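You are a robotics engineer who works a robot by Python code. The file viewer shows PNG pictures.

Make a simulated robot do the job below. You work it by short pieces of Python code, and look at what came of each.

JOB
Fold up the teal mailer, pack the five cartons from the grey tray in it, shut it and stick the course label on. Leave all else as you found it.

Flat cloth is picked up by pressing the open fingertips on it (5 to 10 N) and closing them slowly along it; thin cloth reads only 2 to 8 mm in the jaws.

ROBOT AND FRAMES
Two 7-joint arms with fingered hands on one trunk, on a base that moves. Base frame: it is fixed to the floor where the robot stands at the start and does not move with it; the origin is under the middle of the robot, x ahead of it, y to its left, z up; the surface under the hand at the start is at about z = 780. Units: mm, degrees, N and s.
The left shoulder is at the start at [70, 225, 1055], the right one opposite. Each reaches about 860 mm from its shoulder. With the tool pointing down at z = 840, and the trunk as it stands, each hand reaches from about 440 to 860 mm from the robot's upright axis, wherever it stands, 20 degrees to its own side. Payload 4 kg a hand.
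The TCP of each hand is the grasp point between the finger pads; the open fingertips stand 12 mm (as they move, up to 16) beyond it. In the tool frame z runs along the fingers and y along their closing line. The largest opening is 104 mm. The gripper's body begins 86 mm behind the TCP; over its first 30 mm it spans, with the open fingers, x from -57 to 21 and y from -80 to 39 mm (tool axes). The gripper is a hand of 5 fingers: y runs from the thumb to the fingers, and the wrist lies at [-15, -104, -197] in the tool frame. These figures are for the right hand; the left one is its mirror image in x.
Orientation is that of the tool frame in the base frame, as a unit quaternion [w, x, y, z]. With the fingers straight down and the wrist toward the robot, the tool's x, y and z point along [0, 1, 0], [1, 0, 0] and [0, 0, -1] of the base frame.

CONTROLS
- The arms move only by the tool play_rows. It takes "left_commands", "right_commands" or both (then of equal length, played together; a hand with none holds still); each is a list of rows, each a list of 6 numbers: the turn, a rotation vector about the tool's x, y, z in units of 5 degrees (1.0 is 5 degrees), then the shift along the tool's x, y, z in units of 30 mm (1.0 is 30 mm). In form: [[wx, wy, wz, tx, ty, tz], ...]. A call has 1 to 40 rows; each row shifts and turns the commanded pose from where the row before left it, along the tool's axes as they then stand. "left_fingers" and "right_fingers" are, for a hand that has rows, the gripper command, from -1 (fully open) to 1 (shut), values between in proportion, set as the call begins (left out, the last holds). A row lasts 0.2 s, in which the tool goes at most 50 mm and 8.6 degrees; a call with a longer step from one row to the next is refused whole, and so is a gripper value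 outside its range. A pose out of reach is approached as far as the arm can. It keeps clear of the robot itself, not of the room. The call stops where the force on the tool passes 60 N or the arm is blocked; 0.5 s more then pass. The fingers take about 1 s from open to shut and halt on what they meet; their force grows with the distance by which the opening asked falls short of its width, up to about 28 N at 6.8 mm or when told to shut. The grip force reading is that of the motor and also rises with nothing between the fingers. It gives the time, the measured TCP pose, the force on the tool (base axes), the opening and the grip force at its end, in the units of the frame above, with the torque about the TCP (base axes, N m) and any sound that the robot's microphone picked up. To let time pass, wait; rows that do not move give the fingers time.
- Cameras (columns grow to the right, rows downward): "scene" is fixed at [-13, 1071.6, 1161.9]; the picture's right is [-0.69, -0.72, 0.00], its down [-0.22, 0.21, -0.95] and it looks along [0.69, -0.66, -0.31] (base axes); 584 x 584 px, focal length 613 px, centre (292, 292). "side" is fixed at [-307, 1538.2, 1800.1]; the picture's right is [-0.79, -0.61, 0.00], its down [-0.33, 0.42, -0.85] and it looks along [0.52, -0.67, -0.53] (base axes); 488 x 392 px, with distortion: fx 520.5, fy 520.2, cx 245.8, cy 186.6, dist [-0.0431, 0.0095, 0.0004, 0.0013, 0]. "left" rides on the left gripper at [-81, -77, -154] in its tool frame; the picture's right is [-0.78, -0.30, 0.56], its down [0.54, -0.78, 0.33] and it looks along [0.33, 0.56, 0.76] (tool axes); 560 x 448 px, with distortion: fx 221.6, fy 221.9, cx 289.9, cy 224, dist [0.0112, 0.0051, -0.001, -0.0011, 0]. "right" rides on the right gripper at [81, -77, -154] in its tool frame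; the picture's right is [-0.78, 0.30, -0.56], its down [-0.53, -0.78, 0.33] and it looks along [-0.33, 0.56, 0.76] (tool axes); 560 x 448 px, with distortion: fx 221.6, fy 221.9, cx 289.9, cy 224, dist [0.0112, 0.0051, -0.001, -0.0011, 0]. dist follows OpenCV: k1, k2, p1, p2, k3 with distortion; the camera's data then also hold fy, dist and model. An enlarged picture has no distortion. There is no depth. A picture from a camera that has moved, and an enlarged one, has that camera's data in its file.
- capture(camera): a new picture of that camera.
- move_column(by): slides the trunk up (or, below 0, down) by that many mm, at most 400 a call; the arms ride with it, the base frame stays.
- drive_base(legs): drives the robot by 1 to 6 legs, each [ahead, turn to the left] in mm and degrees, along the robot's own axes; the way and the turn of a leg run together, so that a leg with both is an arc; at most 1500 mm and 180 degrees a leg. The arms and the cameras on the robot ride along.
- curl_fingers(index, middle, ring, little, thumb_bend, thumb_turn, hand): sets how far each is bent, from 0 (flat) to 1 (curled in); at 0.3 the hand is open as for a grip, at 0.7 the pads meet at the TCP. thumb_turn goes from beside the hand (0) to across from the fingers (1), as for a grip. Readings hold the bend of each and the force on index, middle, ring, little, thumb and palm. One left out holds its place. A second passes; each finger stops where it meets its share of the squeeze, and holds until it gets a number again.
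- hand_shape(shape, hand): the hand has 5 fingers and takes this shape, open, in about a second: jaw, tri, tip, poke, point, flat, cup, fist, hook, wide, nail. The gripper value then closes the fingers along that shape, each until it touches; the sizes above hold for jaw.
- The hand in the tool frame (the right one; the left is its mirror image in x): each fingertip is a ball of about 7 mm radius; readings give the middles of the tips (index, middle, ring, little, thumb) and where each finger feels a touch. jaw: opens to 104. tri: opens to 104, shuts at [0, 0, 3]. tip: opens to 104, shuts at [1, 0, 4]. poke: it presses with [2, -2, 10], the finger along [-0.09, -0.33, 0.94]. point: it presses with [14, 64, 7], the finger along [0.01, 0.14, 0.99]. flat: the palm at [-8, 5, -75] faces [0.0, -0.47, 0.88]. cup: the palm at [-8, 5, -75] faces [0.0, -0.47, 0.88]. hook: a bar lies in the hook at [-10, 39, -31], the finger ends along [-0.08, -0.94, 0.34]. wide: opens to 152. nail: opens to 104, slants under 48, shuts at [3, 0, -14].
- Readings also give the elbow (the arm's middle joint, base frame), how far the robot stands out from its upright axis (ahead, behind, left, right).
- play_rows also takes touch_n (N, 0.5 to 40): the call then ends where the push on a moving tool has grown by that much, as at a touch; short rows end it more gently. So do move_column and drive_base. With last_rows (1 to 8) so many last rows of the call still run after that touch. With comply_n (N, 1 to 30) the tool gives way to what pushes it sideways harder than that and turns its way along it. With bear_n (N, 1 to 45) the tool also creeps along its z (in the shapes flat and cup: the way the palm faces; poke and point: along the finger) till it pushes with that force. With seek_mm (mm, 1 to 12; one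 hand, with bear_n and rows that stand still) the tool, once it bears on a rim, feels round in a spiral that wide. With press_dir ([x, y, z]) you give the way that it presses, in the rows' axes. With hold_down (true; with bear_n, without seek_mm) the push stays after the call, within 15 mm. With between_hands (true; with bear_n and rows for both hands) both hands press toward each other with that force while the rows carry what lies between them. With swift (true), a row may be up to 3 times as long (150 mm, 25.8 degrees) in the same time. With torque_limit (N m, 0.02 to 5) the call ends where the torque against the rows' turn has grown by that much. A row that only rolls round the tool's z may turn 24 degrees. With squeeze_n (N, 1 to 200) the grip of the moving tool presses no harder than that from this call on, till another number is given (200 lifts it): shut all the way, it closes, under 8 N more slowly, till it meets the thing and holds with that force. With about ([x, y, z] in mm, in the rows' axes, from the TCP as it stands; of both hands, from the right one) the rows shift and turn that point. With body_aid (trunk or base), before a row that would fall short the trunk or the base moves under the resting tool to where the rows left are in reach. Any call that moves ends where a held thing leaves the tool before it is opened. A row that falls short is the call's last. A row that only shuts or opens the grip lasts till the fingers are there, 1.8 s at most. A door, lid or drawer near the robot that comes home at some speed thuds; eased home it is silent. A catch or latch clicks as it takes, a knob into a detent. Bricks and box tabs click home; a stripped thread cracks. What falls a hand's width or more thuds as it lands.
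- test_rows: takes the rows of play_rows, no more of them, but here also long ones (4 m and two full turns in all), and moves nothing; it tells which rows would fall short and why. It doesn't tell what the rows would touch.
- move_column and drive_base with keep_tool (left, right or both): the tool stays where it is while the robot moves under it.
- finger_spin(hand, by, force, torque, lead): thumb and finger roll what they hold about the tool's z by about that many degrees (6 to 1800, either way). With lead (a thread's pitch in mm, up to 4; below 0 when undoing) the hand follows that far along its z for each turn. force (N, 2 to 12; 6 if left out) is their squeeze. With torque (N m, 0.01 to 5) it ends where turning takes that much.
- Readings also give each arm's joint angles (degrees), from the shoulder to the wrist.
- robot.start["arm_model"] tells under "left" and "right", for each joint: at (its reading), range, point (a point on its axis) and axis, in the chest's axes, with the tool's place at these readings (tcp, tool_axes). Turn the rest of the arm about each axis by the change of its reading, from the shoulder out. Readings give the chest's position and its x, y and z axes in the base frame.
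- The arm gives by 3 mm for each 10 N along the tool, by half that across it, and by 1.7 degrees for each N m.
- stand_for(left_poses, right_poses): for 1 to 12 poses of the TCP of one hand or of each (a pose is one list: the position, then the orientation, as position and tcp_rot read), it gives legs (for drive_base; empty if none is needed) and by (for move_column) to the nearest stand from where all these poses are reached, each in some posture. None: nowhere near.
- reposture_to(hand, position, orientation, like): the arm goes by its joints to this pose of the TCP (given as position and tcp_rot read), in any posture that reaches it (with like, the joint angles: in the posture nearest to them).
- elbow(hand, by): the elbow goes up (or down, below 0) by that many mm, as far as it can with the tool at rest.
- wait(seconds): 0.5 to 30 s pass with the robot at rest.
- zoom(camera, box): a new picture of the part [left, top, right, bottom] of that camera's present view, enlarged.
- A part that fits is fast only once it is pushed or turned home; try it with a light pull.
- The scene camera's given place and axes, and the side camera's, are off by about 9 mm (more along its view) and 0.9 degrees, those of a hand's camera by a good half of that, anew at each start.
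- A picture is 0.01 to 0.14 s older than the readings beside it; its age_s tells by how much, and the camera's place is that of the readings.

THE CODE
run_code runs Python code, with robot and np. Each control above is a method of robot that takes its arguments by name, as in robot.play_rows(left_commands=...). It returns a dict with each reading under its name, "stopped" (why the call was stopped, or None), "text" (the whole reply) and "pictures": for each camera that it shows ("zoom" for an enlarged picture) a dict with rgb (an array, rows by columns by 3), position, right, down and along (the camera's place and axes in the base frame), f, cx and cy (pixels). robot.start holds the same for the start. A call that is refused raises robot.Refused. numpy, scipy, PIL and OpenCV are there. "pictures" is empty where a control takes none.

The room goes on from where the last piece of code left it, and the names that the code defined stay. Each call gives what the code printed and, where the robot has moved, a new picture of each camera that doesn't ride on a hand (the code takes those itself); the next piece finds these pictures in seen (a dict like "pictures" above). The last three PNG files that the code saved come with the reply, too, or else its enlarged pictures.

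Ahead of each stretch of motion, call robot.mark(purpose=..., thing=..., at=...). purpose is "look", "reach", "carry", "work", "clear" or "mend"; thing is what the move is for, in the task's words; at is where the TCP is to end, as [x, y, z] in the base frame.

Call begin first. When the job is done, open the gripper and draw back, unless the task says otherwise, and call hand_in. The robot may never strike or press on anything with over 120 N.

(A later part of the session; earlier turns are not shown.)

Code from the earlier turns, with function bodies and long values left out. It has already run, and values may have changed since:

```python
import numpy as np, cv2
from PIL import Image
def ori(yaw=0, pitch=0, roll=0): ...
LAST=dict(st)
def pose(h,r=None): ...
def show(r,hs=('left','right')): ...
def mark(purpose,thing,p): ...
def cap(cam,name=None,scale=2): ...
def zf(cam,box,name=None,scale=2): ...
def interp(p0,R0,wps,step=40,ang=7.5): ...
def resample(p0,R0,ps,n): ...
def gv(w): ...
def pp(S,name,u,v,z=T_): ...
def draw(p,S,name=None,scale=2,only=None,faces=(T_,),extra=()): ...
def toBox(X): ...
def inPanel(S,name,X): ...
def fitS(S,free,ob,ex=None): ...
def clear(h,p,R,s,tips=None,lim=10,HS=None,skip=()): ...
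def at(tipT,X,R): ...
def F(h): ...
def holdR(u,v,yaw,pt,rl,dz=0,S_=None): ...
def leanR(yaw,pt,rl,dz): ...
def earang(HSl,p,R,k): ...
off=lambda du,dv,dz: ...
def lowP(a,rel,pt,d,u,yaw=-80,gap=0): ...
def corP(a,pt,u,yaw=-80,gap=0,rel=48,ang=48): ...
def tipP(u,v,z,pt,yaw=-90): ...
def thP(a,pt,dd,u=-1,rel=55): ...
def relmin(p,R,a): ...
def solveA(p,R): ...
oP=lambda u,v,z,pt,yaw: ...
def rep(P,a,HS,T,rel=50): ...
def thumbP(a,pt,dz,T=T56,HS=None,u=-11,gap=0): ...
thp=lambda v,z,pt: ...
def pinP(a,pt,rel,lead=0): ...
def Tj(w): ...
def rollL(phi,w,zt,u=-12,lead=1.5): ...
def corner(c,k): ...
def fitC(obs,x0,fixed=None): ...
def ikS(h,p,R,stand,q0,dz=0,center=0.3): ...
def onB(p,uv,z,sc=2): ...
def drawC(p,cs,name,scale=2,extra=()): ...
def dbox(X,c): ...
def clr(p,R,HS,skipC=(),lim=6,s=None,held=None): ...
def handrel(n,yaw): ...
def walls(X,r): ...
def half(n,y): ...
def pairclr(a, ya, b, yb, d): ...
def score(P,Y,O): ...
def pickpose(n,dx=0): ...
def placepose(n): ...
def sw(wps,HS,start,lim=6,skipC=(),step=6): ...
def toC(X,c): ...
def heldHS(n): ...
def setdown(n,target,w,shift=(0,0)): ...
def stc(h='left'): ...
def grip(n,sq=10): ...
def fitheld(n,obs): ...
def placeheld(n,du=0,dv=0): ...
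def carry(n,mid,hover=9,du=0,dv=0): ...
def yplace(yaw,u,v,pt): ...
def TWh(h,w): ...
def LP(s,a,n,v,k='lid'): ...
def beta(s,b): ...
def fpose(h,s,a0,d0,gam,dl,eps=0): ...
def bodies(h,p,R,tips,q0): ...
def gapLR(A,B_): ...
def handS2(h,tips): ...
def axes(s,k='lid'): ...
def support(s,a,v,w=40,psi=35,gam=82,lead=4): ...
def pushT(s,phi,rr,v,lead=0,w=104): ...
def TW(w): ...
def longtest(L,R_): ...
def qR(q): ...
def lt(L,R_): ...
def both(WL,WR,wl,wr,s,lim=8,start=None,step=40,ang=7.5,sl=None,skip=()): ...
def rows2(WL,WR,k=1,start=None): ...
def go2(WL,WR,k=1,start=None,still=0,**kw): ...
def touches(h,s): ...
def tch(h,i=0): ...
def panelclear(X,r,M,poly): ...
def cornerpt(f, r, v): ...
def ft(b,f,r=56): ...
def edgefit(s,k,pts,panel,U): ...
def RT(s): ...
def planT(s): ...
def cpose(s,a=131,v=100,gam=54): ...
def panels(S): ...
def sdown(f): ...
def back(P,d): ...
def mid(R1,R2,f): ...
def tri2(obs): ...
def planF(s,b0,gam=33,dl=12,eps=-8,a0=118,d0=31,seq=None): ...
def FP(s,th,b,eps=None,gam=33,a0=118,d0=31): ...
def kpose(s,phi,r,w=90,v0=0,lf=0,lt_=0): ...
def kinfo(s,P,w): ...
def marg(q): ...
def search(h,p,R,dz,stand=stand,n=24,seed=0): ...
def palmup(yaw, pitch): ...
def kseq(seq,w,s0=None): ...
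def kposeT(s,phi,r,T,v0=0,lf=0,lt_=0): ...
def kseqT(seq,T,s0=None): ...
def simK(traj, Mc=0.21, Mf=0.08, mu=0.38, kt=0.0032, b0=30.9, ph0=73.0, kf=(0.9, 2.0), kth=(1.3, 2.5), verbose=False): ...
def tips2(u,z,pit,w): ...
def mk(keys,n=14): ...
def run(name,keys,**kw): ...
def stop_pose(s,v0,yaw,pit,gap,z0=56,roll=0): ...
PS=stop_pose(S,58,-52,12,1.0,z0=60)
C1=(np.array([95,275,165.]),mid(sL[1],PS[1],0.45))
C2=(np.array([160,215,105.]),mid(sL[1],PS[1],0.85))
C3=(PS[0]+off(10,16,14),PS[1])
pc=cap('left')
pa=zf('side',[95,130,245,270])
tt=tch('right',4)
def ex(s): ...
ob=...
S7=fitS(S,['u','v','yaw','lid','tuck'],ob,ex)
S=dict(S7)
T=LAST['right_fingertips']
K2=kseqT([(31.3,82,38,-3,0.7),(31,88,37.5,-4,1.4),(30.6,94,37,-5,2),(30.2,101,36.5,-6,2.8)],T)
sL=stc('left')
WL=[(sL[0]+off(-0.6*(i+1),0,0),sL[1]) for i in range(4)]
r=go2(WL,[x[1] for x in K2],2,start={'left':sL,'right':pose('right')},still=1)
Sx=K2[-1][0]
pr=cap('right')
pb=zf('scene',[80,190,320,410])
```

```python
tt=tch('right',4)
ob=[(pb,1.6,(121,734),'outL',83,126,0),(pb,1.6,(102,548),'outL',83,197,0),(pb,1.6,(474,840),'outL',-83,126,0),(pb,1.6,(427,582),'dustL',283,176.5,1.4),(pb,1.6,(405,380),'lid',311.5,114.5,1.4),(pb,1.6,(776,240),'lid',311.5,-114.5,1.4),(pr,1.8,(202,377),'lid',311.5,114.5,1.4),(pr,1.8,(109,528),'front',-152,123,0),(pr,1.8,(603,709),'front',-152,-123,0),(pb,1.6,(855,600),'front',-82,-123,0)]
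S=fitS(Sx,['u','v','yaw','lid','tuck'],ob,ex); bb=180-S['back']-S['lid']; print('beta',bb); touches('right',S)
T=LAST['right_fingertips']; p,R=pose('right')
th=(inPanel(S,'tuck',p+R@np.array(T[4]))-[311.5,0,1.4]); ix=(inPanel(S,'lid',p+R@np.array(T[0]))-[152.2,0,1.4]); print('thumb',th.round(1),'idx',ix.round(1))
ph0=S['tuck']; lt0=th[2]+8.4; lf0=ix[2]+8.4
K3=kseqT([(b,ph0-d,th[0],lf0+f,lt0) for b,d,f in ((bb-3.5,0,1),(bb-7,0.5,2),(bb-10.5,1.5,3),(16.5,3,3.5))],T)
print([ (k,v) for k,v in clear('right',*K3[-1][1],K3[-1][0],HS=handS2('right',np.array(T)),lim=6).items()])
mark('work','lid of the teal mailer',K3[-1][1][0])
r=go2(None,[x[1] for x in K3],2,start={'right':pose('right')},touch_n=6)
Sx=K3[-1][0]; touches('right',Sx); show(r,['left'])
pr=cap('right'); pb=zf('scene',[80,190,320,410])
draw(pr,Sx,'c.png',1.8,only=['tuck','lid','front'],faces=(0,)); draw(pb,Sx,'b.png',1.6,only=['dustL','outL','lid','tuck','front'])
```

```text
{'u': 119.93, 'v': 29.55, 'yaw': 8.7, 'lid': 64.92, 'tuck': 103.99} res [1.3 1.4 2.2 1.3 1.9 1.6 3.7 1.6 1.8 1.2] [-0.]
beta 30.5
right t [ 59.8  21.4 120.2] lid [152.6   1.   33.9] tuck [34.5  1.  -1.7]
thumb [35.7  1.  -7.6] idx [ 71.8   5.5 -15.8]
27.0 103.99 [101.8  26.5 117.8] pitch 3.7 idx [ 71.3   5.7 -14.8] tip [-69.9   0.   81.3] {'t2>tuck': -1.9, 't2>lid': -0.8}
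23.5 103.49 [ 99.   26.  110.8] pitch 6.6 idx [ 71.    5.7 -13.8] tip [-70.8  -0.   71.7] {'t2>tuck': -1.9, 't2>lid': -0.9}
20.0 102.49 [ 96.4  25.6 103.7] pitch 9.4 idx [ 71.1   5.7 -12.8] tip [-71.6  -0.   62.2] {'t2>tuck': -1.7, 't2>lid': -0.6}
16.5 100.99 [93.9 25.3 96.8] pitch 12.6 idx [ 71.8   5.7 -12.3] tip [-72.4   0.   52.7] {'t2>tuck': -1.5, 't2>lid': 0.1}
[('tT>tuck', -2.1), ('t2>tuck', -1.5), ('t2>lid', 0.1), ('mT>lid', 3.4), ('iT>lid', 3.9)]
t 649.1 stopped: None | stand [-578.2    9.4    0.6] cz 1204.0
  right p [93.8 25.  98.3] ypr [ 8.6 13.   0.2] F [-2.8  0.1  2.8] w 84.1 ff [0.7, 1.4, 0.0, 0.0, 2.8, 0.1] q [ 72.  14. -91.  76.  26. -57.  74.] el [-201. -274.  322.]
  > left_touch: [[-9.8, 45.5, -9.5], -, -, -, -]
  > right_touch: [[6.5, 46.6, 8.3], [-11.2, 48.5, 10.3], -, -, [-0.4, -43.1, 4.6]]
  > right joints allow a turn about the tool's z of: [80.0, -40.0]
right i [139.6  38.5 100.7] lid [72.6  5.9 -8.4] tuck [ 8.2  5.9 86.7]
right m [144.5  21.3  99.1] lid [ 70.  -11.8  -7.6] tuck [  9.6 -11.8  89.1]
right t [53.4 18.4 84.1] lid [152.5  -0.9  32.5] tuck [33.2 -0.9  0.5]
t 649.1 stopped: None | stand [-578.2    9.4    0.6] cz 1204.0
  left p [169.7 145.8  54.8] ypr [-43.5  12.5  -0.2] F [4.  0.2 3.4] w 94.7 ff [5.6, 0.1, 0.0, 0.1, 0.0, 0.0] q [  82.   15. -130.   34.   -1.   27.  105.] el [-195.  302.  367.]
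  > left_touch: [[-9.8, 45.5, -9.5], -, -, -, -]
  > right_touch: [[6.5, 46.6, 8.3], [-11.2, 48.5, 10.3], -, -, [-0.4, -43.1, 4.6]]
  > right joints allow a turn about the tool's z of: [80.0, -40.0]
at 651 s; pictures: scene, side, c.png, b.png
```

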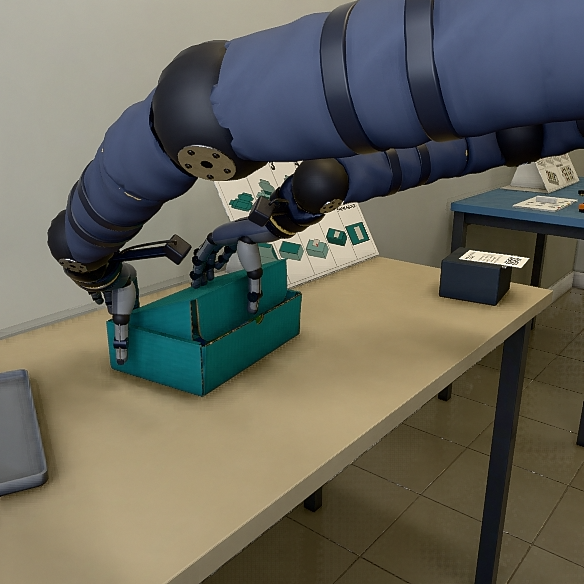

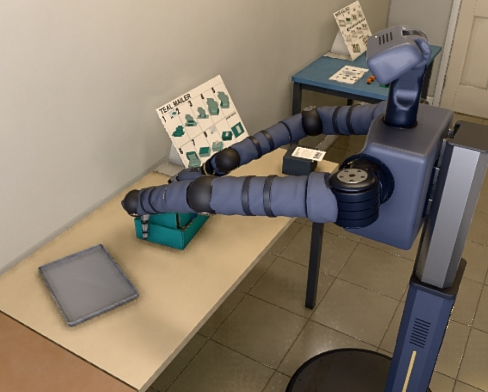

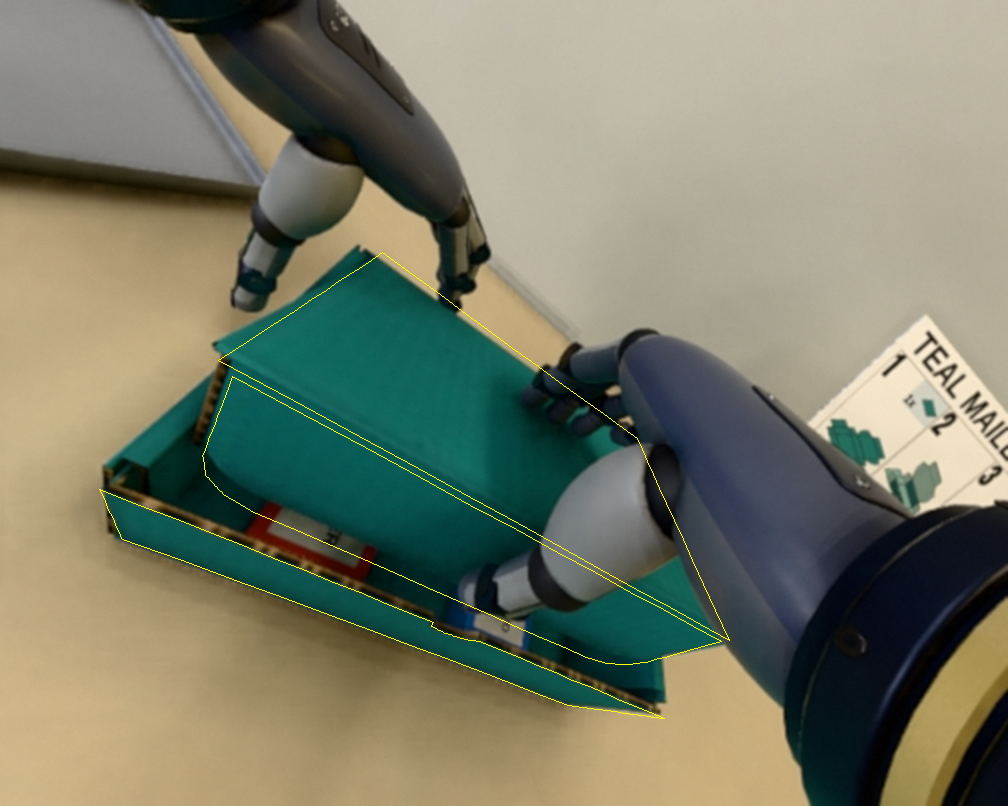

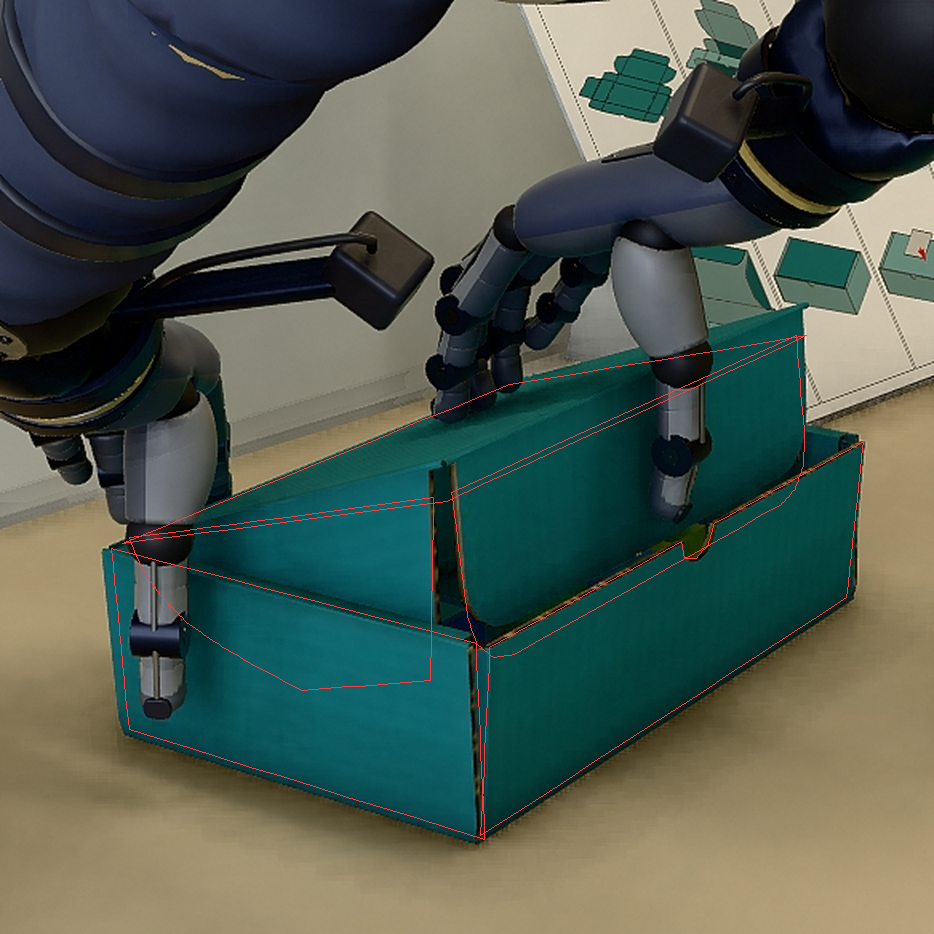

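```python
tt=tch('right',4); tf=[tch('right',0),tch('right',1)]
def ex2(s): return np.array([inPanel(s,'tuck',tt)[2]+0.3]+[inPanel(s,'lid',t)[2]+0.3 for t in tf])
ob=[(pb,1.6,(121,734),'outL',83,126,0),(pb,1.6,(102,548),'outL',83,197,0),(pb,1.6,(476,841),'outL',-83,126,0),(pb,1.6,(447,464),'lid',311.5,114.5,1.4),(pb,1.6,(806,306),'lid',311.5,-114.5,1.4),(pr,1.8,(214,346),'lid',311.5,114.5,1.4),(pr,1.8,(103,484),'front',-152,123,0),(pr,1.8,(664,714),'front',-152,-123,0),(pb,1.6,(855,600),'front',-82,-123,0)]
S=fitS(Sx,['u','v','yaw','lid','tuck'],ob,ex2); bb=180-S['back']-S['lid']; print('beta',bb); touches('right',S)
T=LAST['right_fingertips']; p,R=pose('right')
th=(inPanel(S,'tuck',p+R@np.array(T[4]))-[311.5,0,1.4]); ix=(inPanel(S,'lid',p+R@np.array(T[0]))-[152.2,0,1.4]); print('thumb',th.round(1),toBox(p+R@np.array(T[4])).round(1),'idx',ix.round(1),'tip',toBox(pp(S,'tuck',376.5,0,0)).round(1))
ph0=S['tuck']; lt0=th[2]+8.4; lf0=ix[2]+8.4
K4=kseqT([(bb-2.7,ph0-1.5,th[0]-2.5,lf0+1.2,lt0),(bb-5.4,ph0-3,th[0]-5,lf0+2,lt0)],T)
s,P=K4[-1]; print(toBox(P[0]+P[1]@np.array(T[4])).round(1),clear('right',*P,s,HS=handS2('right',np.array(T)),lim=8))
mark('work','lid of the teal mailer',P[0])
r=go2(None,[x[1] for x in K4],2,start={'right':pose('right')},touch_n=8)
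Sx=s; touches('right',Sx)
pb=zf('scene',[80,190,320,410]); draw(pb,Sx,'b.png',1.6,only=['dustL','outL','lid','tuck','front'])
```

```text
{'u': 119.54, 'v': 29.66, 'yaw': 8.8, 'lid': 75.36, 'tuck': 105.01} res [1.2 1.7 1.9 3.3 3.  3.9 2.3 1.9 1.1] [-0.  -2.3 -1.6]
beta 20.060000000000002
right i [139.6  38.5 100.7] lid [72.6  5.7 -4. ] tuck [18.5  5.7 84.8]
right m [144.5  21.3  99.1] lid [ 70.  -12.   -3.3] tuck [ 19.9 -12.   87.1]
right t [53.4 18.4 84.1] lid [149.9  -1.   41.8] tuck [42.8 -1.  -1.7]
thumb [42.7  0.  -7.9] [-73.3   0.   84.8] idx [72.8  5.1 -9.6] tip [-68.8   0.   62. ]
17.360000000000003 103.51 [92.4 24.9 93.7] pitch 13.3 idx [72.4  5.4 -8.4] tip [-69.8  -0.   54.8] {'t2>tuck': -1.2, 't2>lid': 0.7}
14.660000000000002 102.01 [91.2 24.7 89.2] pitch 13.8 idx [72.2  5.4 -7.6] tip [-70.5   0.   47.4] {'t2>tuck': -1.3, 't2>lid': 0.3}
[-75.8   0.   75. ] {'tT>tuck': -1.8, 'mT>lid': -1.3, 't2>tuck': -1.3, 'iT>lid': -0.8, 't2>lid': 0.3, 'rT>lid': 2.5, 'm3>lid': 5.7, 'i3>lid': 6.2, 'tT>front': 7.8}
t 653.2 stopped: None | stand [-578.2    9.4    0.6] cz 1205.0
  right p [91.1 25.2 90.8] ypr [ 8.9 15.  -0.1] F [-4.6 -0.7  7.5] w 84.2 ff [1.9, 6.3, 0.0, 0.0, 3.2, 0.0] q [ 70.  15. -92.  77.  22. -57.  76.] el [-206. -279.  314.]
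  > left_touch: [[-10.5, 46.4, -8.7], -, -, -, -]
  > right_touch: [[5.7, 46.8, 7.8], [-11.7, 49.6, 11.5], -, -, [-0.2, -44.6, 5.0]]
  > right joints allow a turn about the tool's z of: [80.0, -40.0]
right i [136.9  38.1  95.4] lid [73.2  5.7 -5. ] tuck [13.   5.7 85.3]
right m [143.2  21.4  92.6] lid [ 68.9 -11.7  -3.2] tuck [ 15.6 -11.7  89.1]
right t [49.9 18.6 74.4] lid [154.   -0.3  37.8] tuck [38.  -0.3 -2.7]
at 654 s; pictures: scene, side, b.png
```

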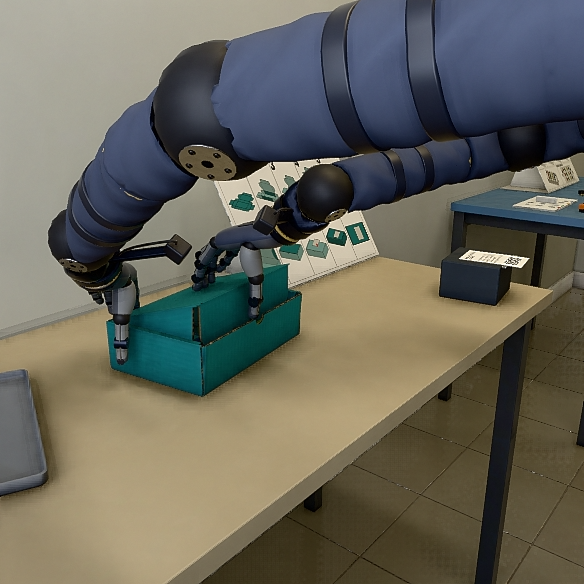

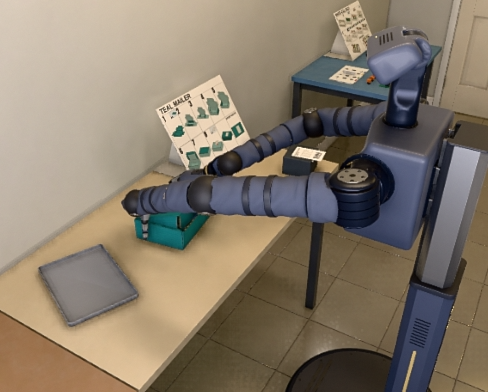

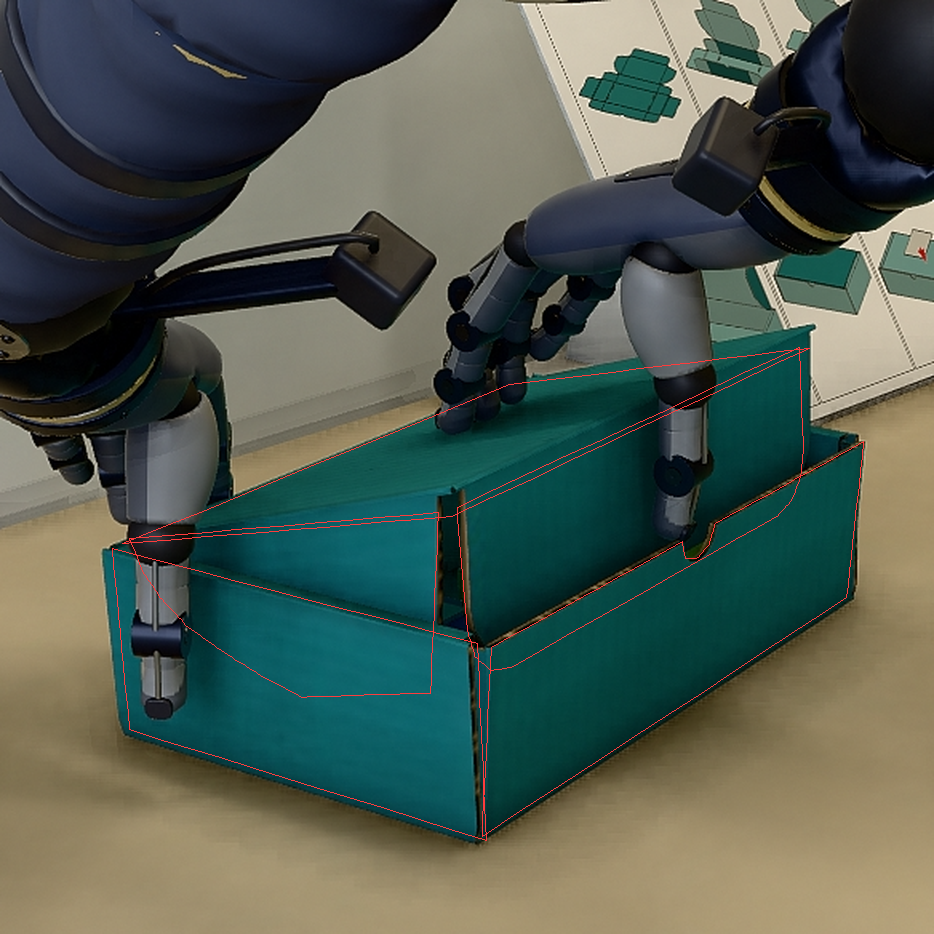

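```python
T0=TWh('right',84)
def lpose(s,b,a,pit,lead,v=6,T=T0): return at(T[0],LP(beta(s,b),a,-8.4-1.5+lead,v),ori(s['yaw'],pit))
p,R=stc('right'); print('now cmd idx',(inPanel(beta(S,17.5),'lid',p+R@T0[0])-[152.2,0,1.4]).round(1))
seq=[(16.8,76,11,4.5),(15.5,86,6,4.5),(13,100,2,4.2),(9,110,0,4)]
K5=[lpose(S,*x) for x in seq]
for x,P in zip(seq,K5):
    s={**beta(S,x[0]),'tuck':90}; print(x,P[0].round(1),'thumb',toBox(P[0]+P[1]@T0[4]).round(1),{k:v for k,v in clear('right',*P,s,HS=handS2('right',T0),lim=5).items() if k[0]=='t'})
sL=stc('left'); WL=[(sL[0]+off(d,e,0),sL[1]) for d,e in ((2,0),(4,0),(7,2),(10,6))]
mark('work','lid of the teal mailer',K5[-1][0])
r=go2(WL,K5,2,start={'left':sL,'right':(p,R)},right_fingers=gv(88))
Sx={**beta(S,9),'tuck':92}; touches('right',Sx)
pr=cap('right'); pb=zf('scene',[80,190,320,410]); draw(pb,Sx,'b.png',1.6,only=['dustL','outL','lid','tuck','front']); draw(pr,Sx,'c.png',1.8,only=['lid','front'],faces=(0,))
```

```text
now cmd idx [72.6  4.9 -0.9]
(16.8, 76, 11, 4.5) [87.9 24.8 93.2] thumb [-80.6   0.   81.5] {'tT>tuck': -4.8, 't2>tuck': -2.6, 't2>lid': 4.5}
(15.5, 86, 6, 4.5) [77.5 23.2 98.6] thumb [-92.    0.   91.1] {}
(13, 100, 2, 4.2) [ 63.   20.9 101.8] thumb [-107.1    0.    97.9] {}
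(9, 110, 0, 4) [51.6 19.1 98.5] thumb [-118.7    0.    96.3] {}
t 659.4 stopped: None | stand [-578.2    9.4    0.6] cz 1204.7
  left p [177.6 153.8  51.3] ypr [-43.9  12.   -0.1] F [0.2 0.3 0.7] w 97.8 ff [0.0, 0.1, 0.0, 0.1, 0.1, 0.1] q [  78.   13. -124.   26.   -7.   32.  107.] el [-198.  291.  351.]
  right p [ 53.8  20.2 102.4] ypr [ 8.7 -0.5 -0.3] F [2.2 0.9 3.5] w 88.4 ff [0.0, 4.5, 0.0, 0.0, 0.0, 0.0] q [ 75.  15. -90.  78.  43. -65.  65.] el [-194. -279.  339.]
  > right_touch: [-, [-9.1, 52.0, 12.4], -, -, -]
  > left joints allow a turn about the tool's z of: [0.0, -20.0]
  > right joints allow a turn about the tool's z of: [80.0, -90.0]
right m [106.5  19.1  89.6] lid [104.   -8.5  -1.3] tuck [ 0.6 -8.5 55.3]
at 661 s; pictures: scene, side, b.png, c.png
```

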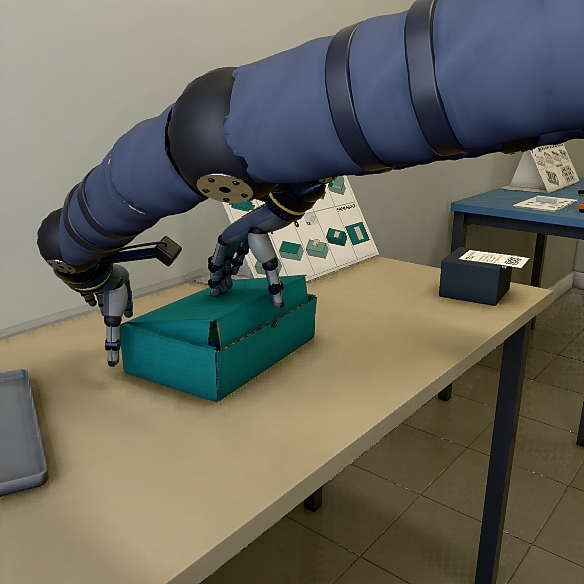

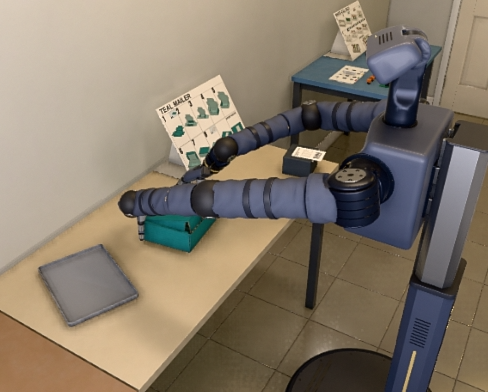

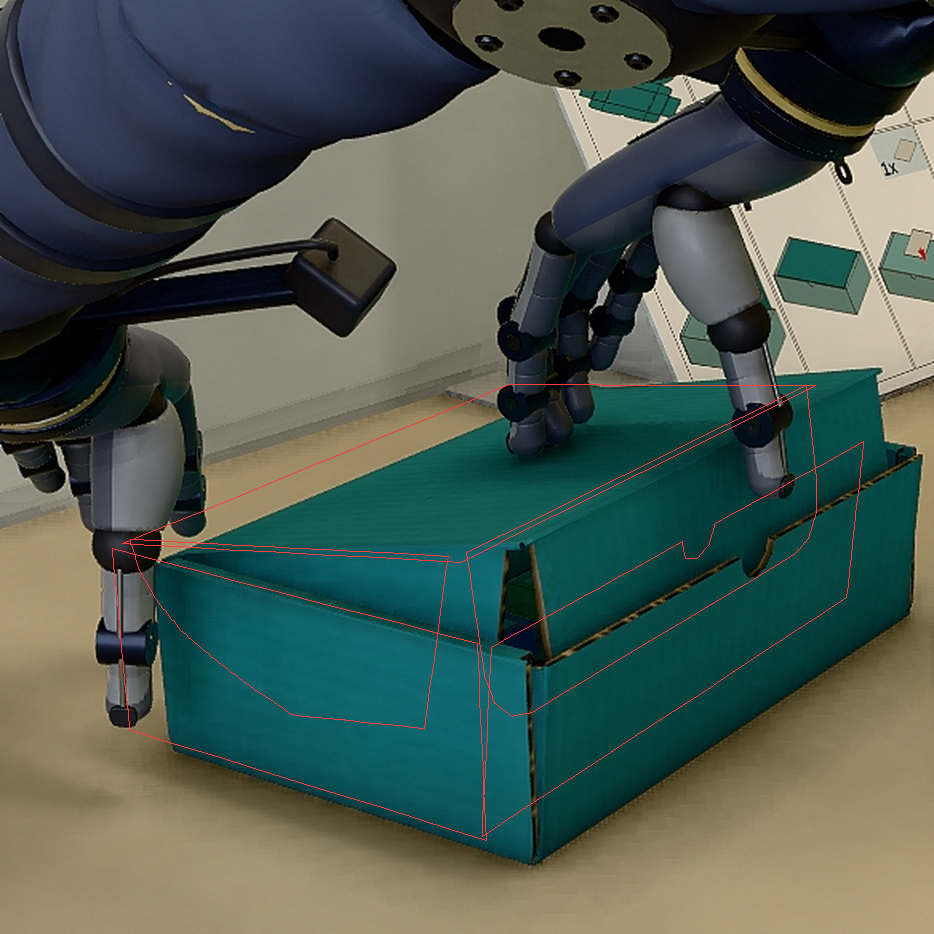

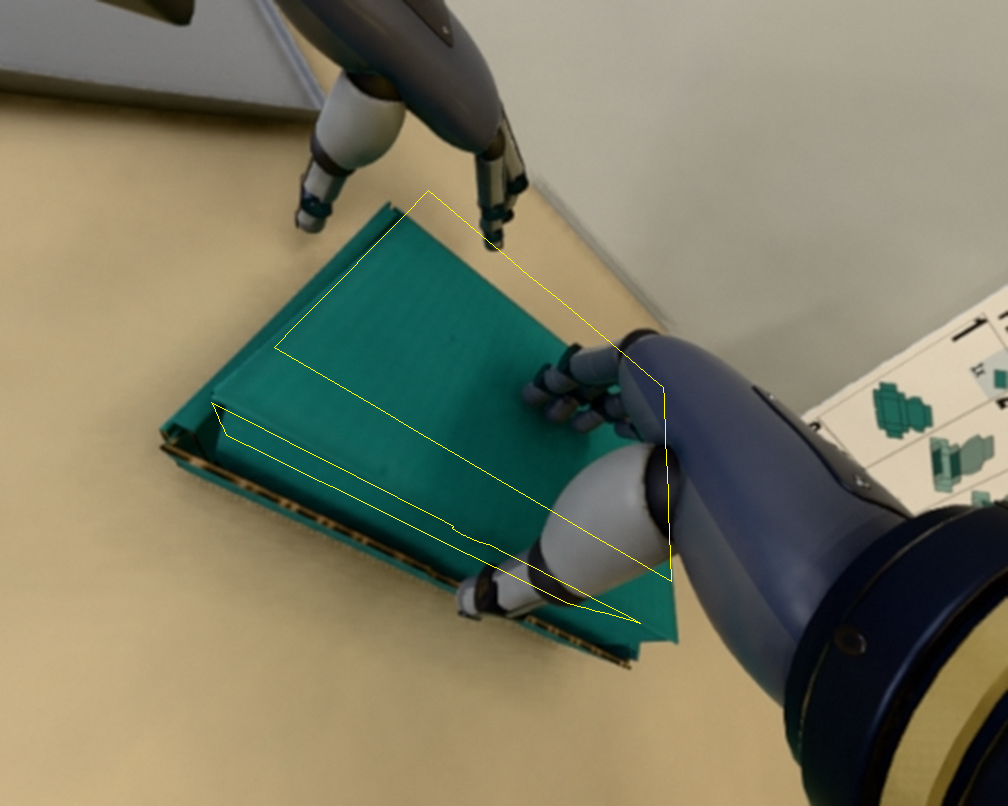

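```python
tf=[tch('right',1)]
def ex3(s): return np.array([inPanel(s,'lid',t)[2]+1.5 for t in tf])
ob=[(pb,1.6,(174,750),'outL',83,126,0),(pb,1.6,(157,562),'outL',83,197,0),(pb,1.6,(534,863),'outL',-83,126,0),(pb,1.6,(524,545),'lid',311.5,114.5,0),(pb,1.6,(880,369),'lid',311.5,-114.5,0),(pr,1.8,(211,394),'lid',311.5,114.5,0),(pr,1.8,(160,447),'front',-152,123,0),(pr,1.8,(631,667),'front',-152,-123,0),(pb,1.6,(910,614),'front',-82,-123,0),(pr,1.8,(678,642),'lid',311.5,-114.5,0)]
S=fitS(Sx,['u','v','yaw','lid'],ob,ex3); bb=180-S['back']-S['lid']; print('beta',bb); touches('right',S)
T1=np.array(LAST['right_fingertips']); T0=TWh('right',88); p,R=stc('right')
ix=(inPanel(S,'lid',p+R@T0[0])-[152.2,0,1.4]); print('cmd idx',ix.round(1),'thumb',toBox(p+R@T0[4]).round(1))
seq=[(bb-4,ix[0],-3,4.5),(bb-8,ix[0],-5.5,4.5),(1,ix[0],-7.5,5),(-2.5,ix[0],-9,6)]
K6=[lpose(S,*x,v=ix[1],T=T0) for x in seq]
for x,P in zip(seq,K6):
    s={**beta(S,x[0]),'tuck':88}; print(np.round(x,1),P[0].round(1),'thumb',toBox(P[0]+P[1]@T0[4]).round(1),{k:v for k,v in clear('right',*P,s,HS=handS2('right',T0),lim=8).items() if k[0]=='t'})
sL=stc('left'); LR=(np.array([120,265,175.]),ori(-30,15))
both([(sL[0]+[-6,22,45],sL[1]),LR],[K6[-1]],104,88,S,lim=10)
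print(lt([(sL[0]+[-6,22,45],sL[1]),LR],[K6[0],K6[-1]]))
```

```text
{'u': 92.77, 'v': 26.06, 'yaw': 8.07, 'lid': 83.86} res [1.3 0.9 1.9 3.  3.8 3.8 3.8 5.1 0.3 2.9] [0.8]
beta 11.560000000000002
right m [106.5  19.1  89.6] lid [77.4 -8.9 -2.1] tuck [ 0.7 -8.9 81.9]
cmd idx [80.8  6.3 -8.3] thumb [-92.4  -0.8  98.5]
[ 7.6 80.8 -3.   4.5] [51.  20.5 94. ] thumb [-94.2   0.3  94.6] {}
[ 3.6 80.8 -5.5  4.5] [50.4 20.4 90.6] thumb [-94.7   0.3  93.5] {}
[ 1.  80.8 -7.5  5. ] [50.3 20.4 88.3] thumb [-94.6   0.3  93. ] {}
[-2.5 80.8 -9.   6. ] [50.4 20.4 83.7] thumb [-94.4   0.3  89.7] {}
rows 6 gap (71, 'cam', 'cam', 2.3) q {'left': array([ 107.,   41., -137.,   76.,  -31.,   10.,  141.]), 'right': array([ 69.,  11., -79.,  70.,  46., -71.,  54.])}
  left {}
  right {'i3>lid': (-8.5, 5.0), 'i2>lid': (-8.4, 6.0), 'm3>lid': (-8.2, 5.3), 'r3>lid': (-8.2, 5.7), 'm2>lid': (-8.2, 5.3), 'mT>lid': (-8.0, 2.3), 'iT>lid': (-8.0, 2.3), 'rT>lid': (-7.7, 3.0), 'r2>lid': (-6.3, 6.0), 'lT>lid': (-3.5, 6.0), 'l3>lid': (2.2, 6.0), 't2>tuck': (8.0, 6.0), 't2>lid': (9.1, 6.0)}
every row is in reach
at 666 s; pictures: scene, side
```

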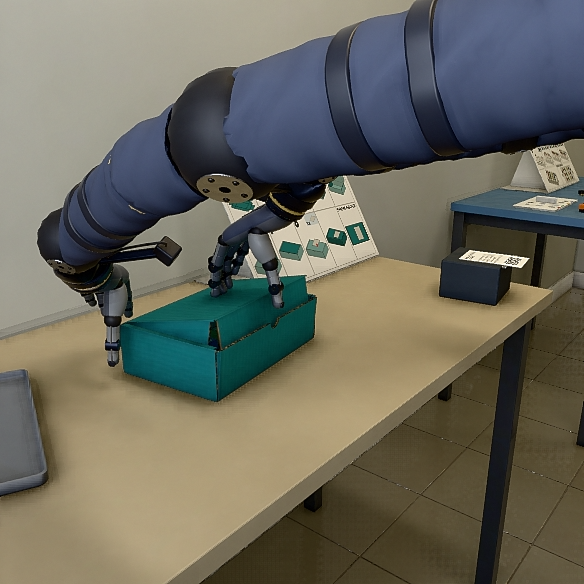

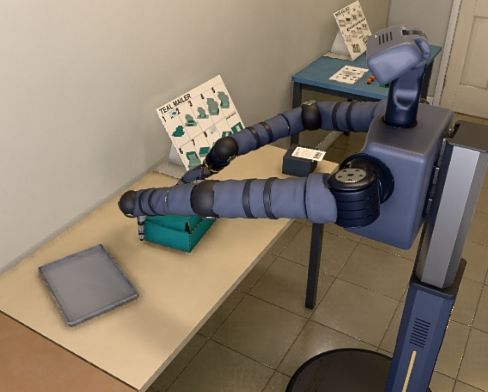

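```python
K6=[lpose(S,*x,v=ix[1],T=T0) for x in [(bb-4,ix[0]-1,-3,2),(bb-8,ix[0]-1,-5.5,2),(0.5,ix[0]-1,-7.5,2.5),(-1.5,ix[0]-1,-8.5,3)]]
mark('work','lid of the teal mailer',K6[-1][0])
r=go2(None,K6,2,start={'right':pose('right')},touch_n=9)
Sx={**beta(S,0),'tuck':90}; touches('right',Sx)
pr=cap('right'); pb=zf('scene',[100,230,330,410],'b.png',1.6); draw(pr,Sx,'c.png',1.8,only=['lid','front'],faces=(0,))
```

```text
t 669.2 stopped: None | stand [-578.2    9.4    0.6] cz 1206.0
  right p [51.7 21.9 91. ] ypr [ 8.1 -8.1  0.4] F [2.4 0.3 9.7] w 88.0 ff [0.1, 9.8, 0.0, 0.1, 0.0, 0.0] q [ 74.  12. -88.  70.  52. -67.  58.] el [-193. -259.  335.]
  > right_touch: [-, [-10.4, 53.1, 11.6], -, -, -]
  > right joints allow a turn about the tool's z of: [70.0, -80.0]
right m [103.6  18.9  71.9] lid [78.3 -8.6  0. ] tuck [ 0.  -8.6 81. ]
at 671 s; pictures: scene, side, b.png, c.png
```

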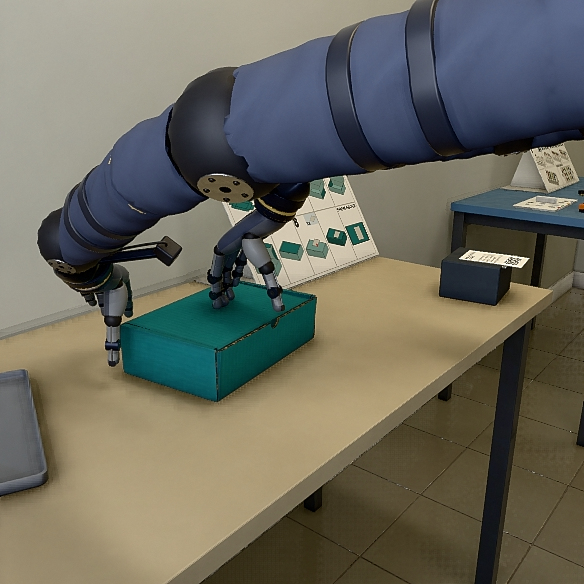

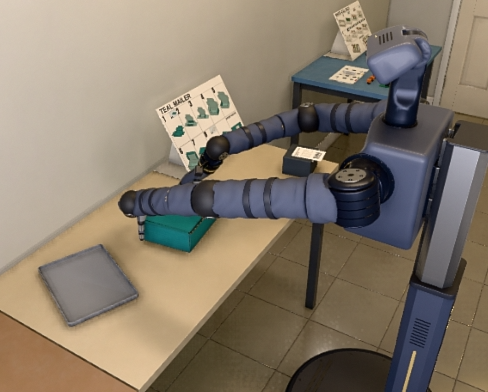

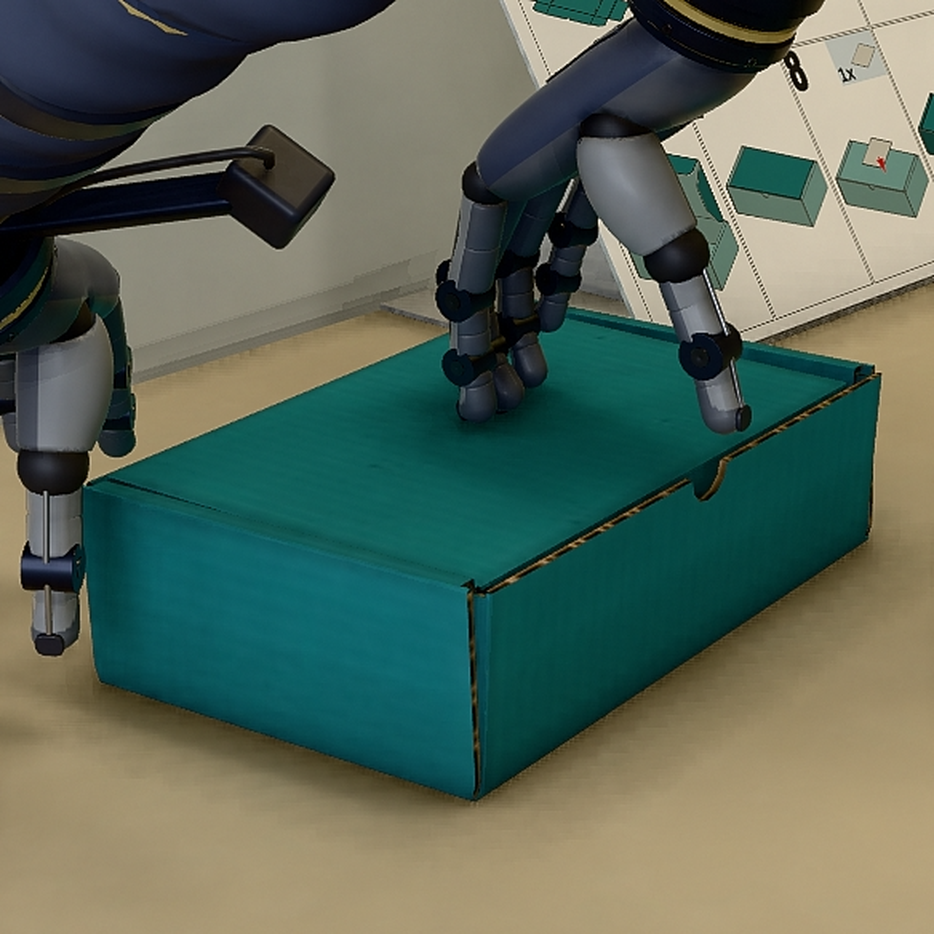

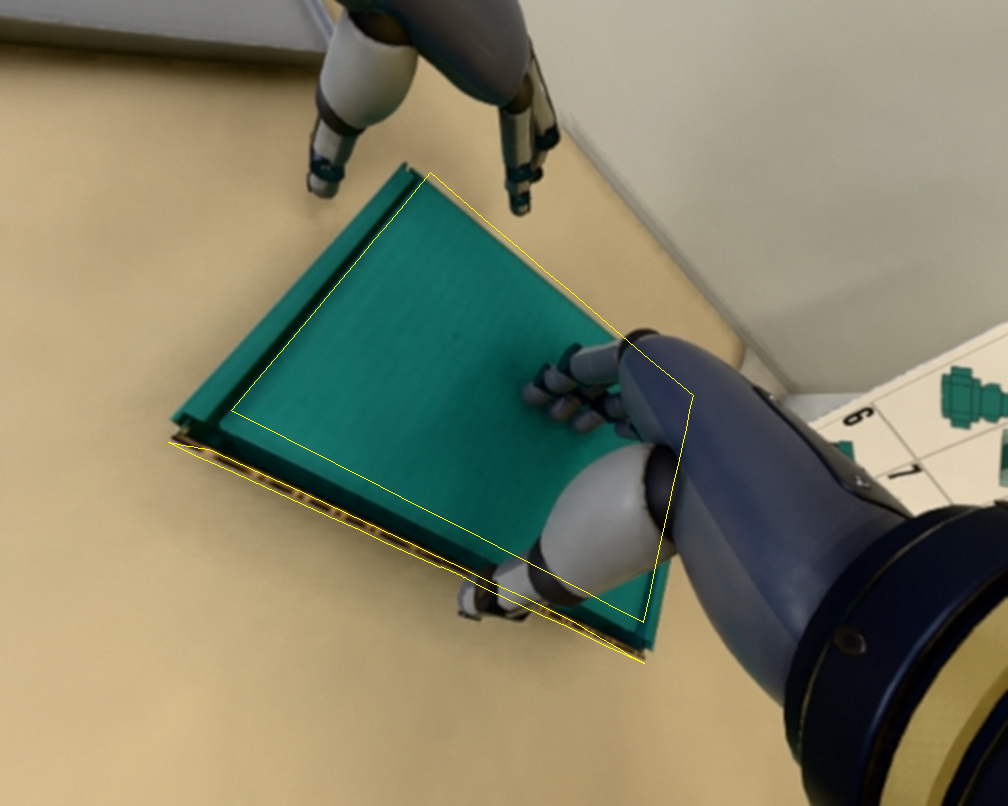

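```python
pl1=zf('scene',[430,235,540,315],'a.png',1.7); pl2=zf('side',[272,135,336,185],'b.png',2); pk=zf('scene',[295,205,385,275],'c.png',1.7)
print(pl1['rgb'].shape,pl2['rgb'].shape)
```

```text
(584, 584, 3) (392, 488, 3)
at 676 s; pictures: a.png, b.png, c.png
```

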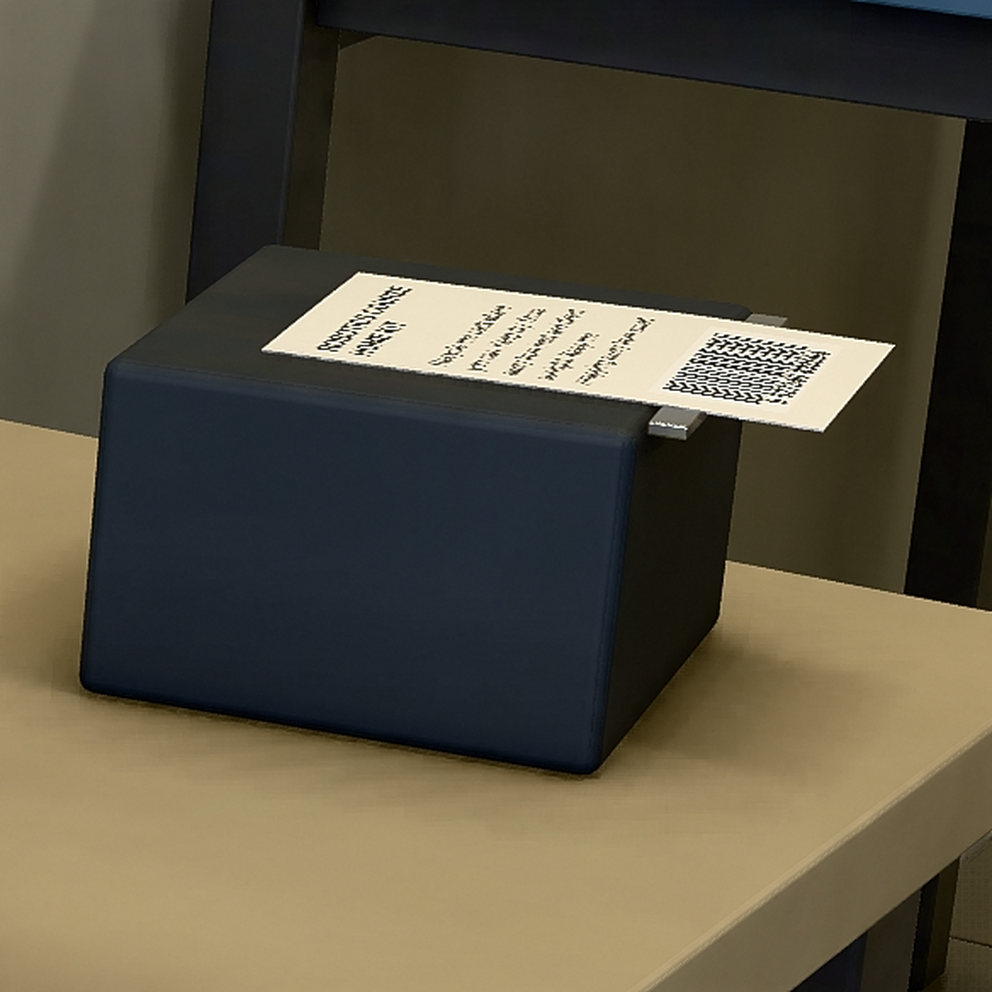

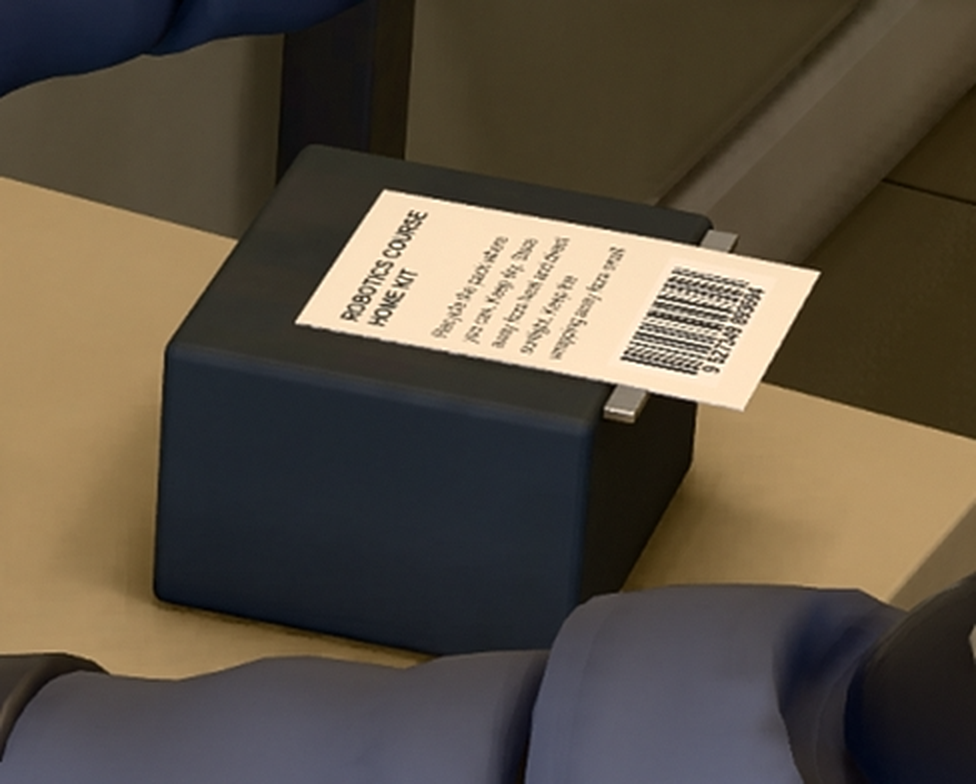

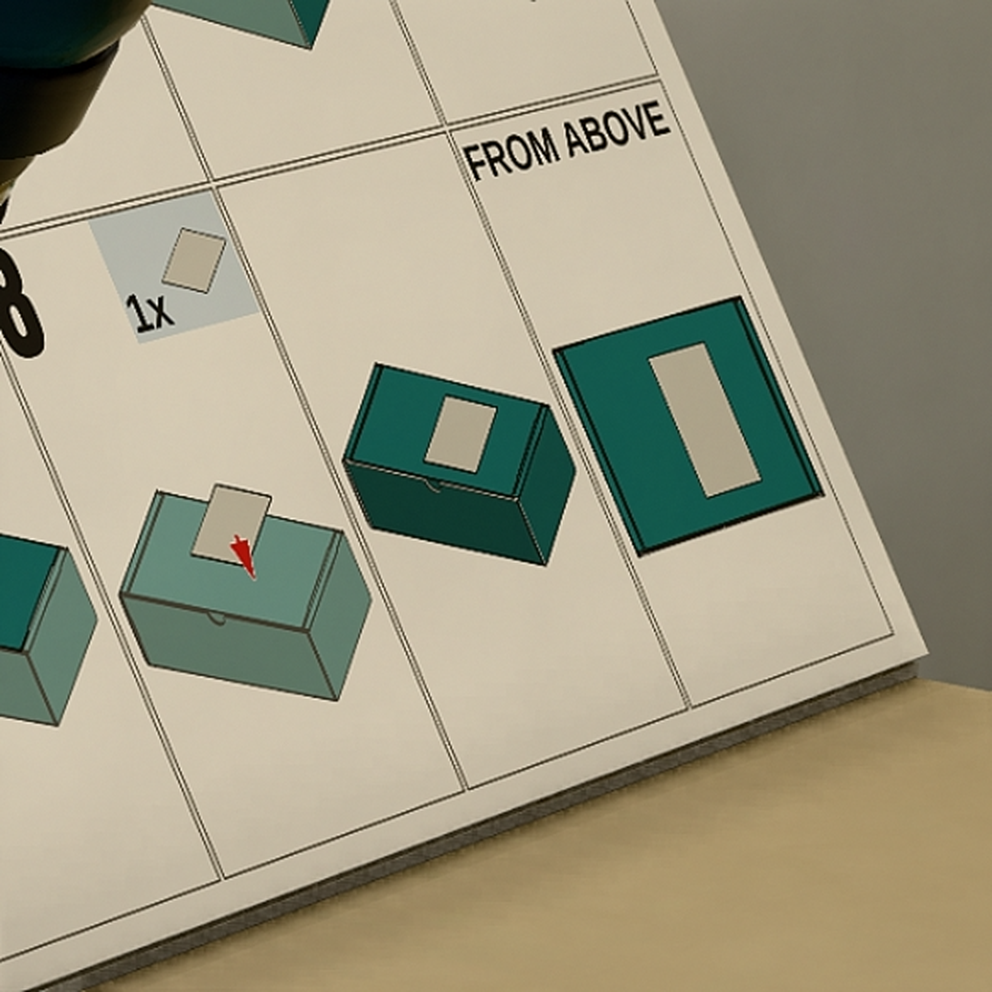

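```python
import cv2
pk2=zf('scene',[340,216,376,252]); im=pk2['rgb']; Image.fromarray(im).resize((1000,1000),Image.LANCZOS).save('a.png')
src=np.float32([[553,349],[740,296],[824,494],[640,556]])/1.7
dst=np.float32([[50,50],[50+253*3,50],[50+253*3,50+168*3],[50,50+168*3]])
Hm=cv2.getPerspectiveTransform(src,dst); out=cv2.warpPerspective(pk['rgb'],Hm,(253*3+100,168*3+100),flags=cv2.INTER_CUBIC); Image.fromarray(out).save('b.png')
L=cv2.perspectiveTransform((np.float32([[649,357],[706,342],[762,482],[707,499]])/1.7)[None],Hm)[0]
print(((L-50)/3-[126.5,84]).round(1))
```

```text
[[-17.3 -57.9]
 [ 59.8 -56.7]
 [ 55.8  59.9]
 [-19.6  59.2]]
at 678 s; pictures: a.png, b.png
```

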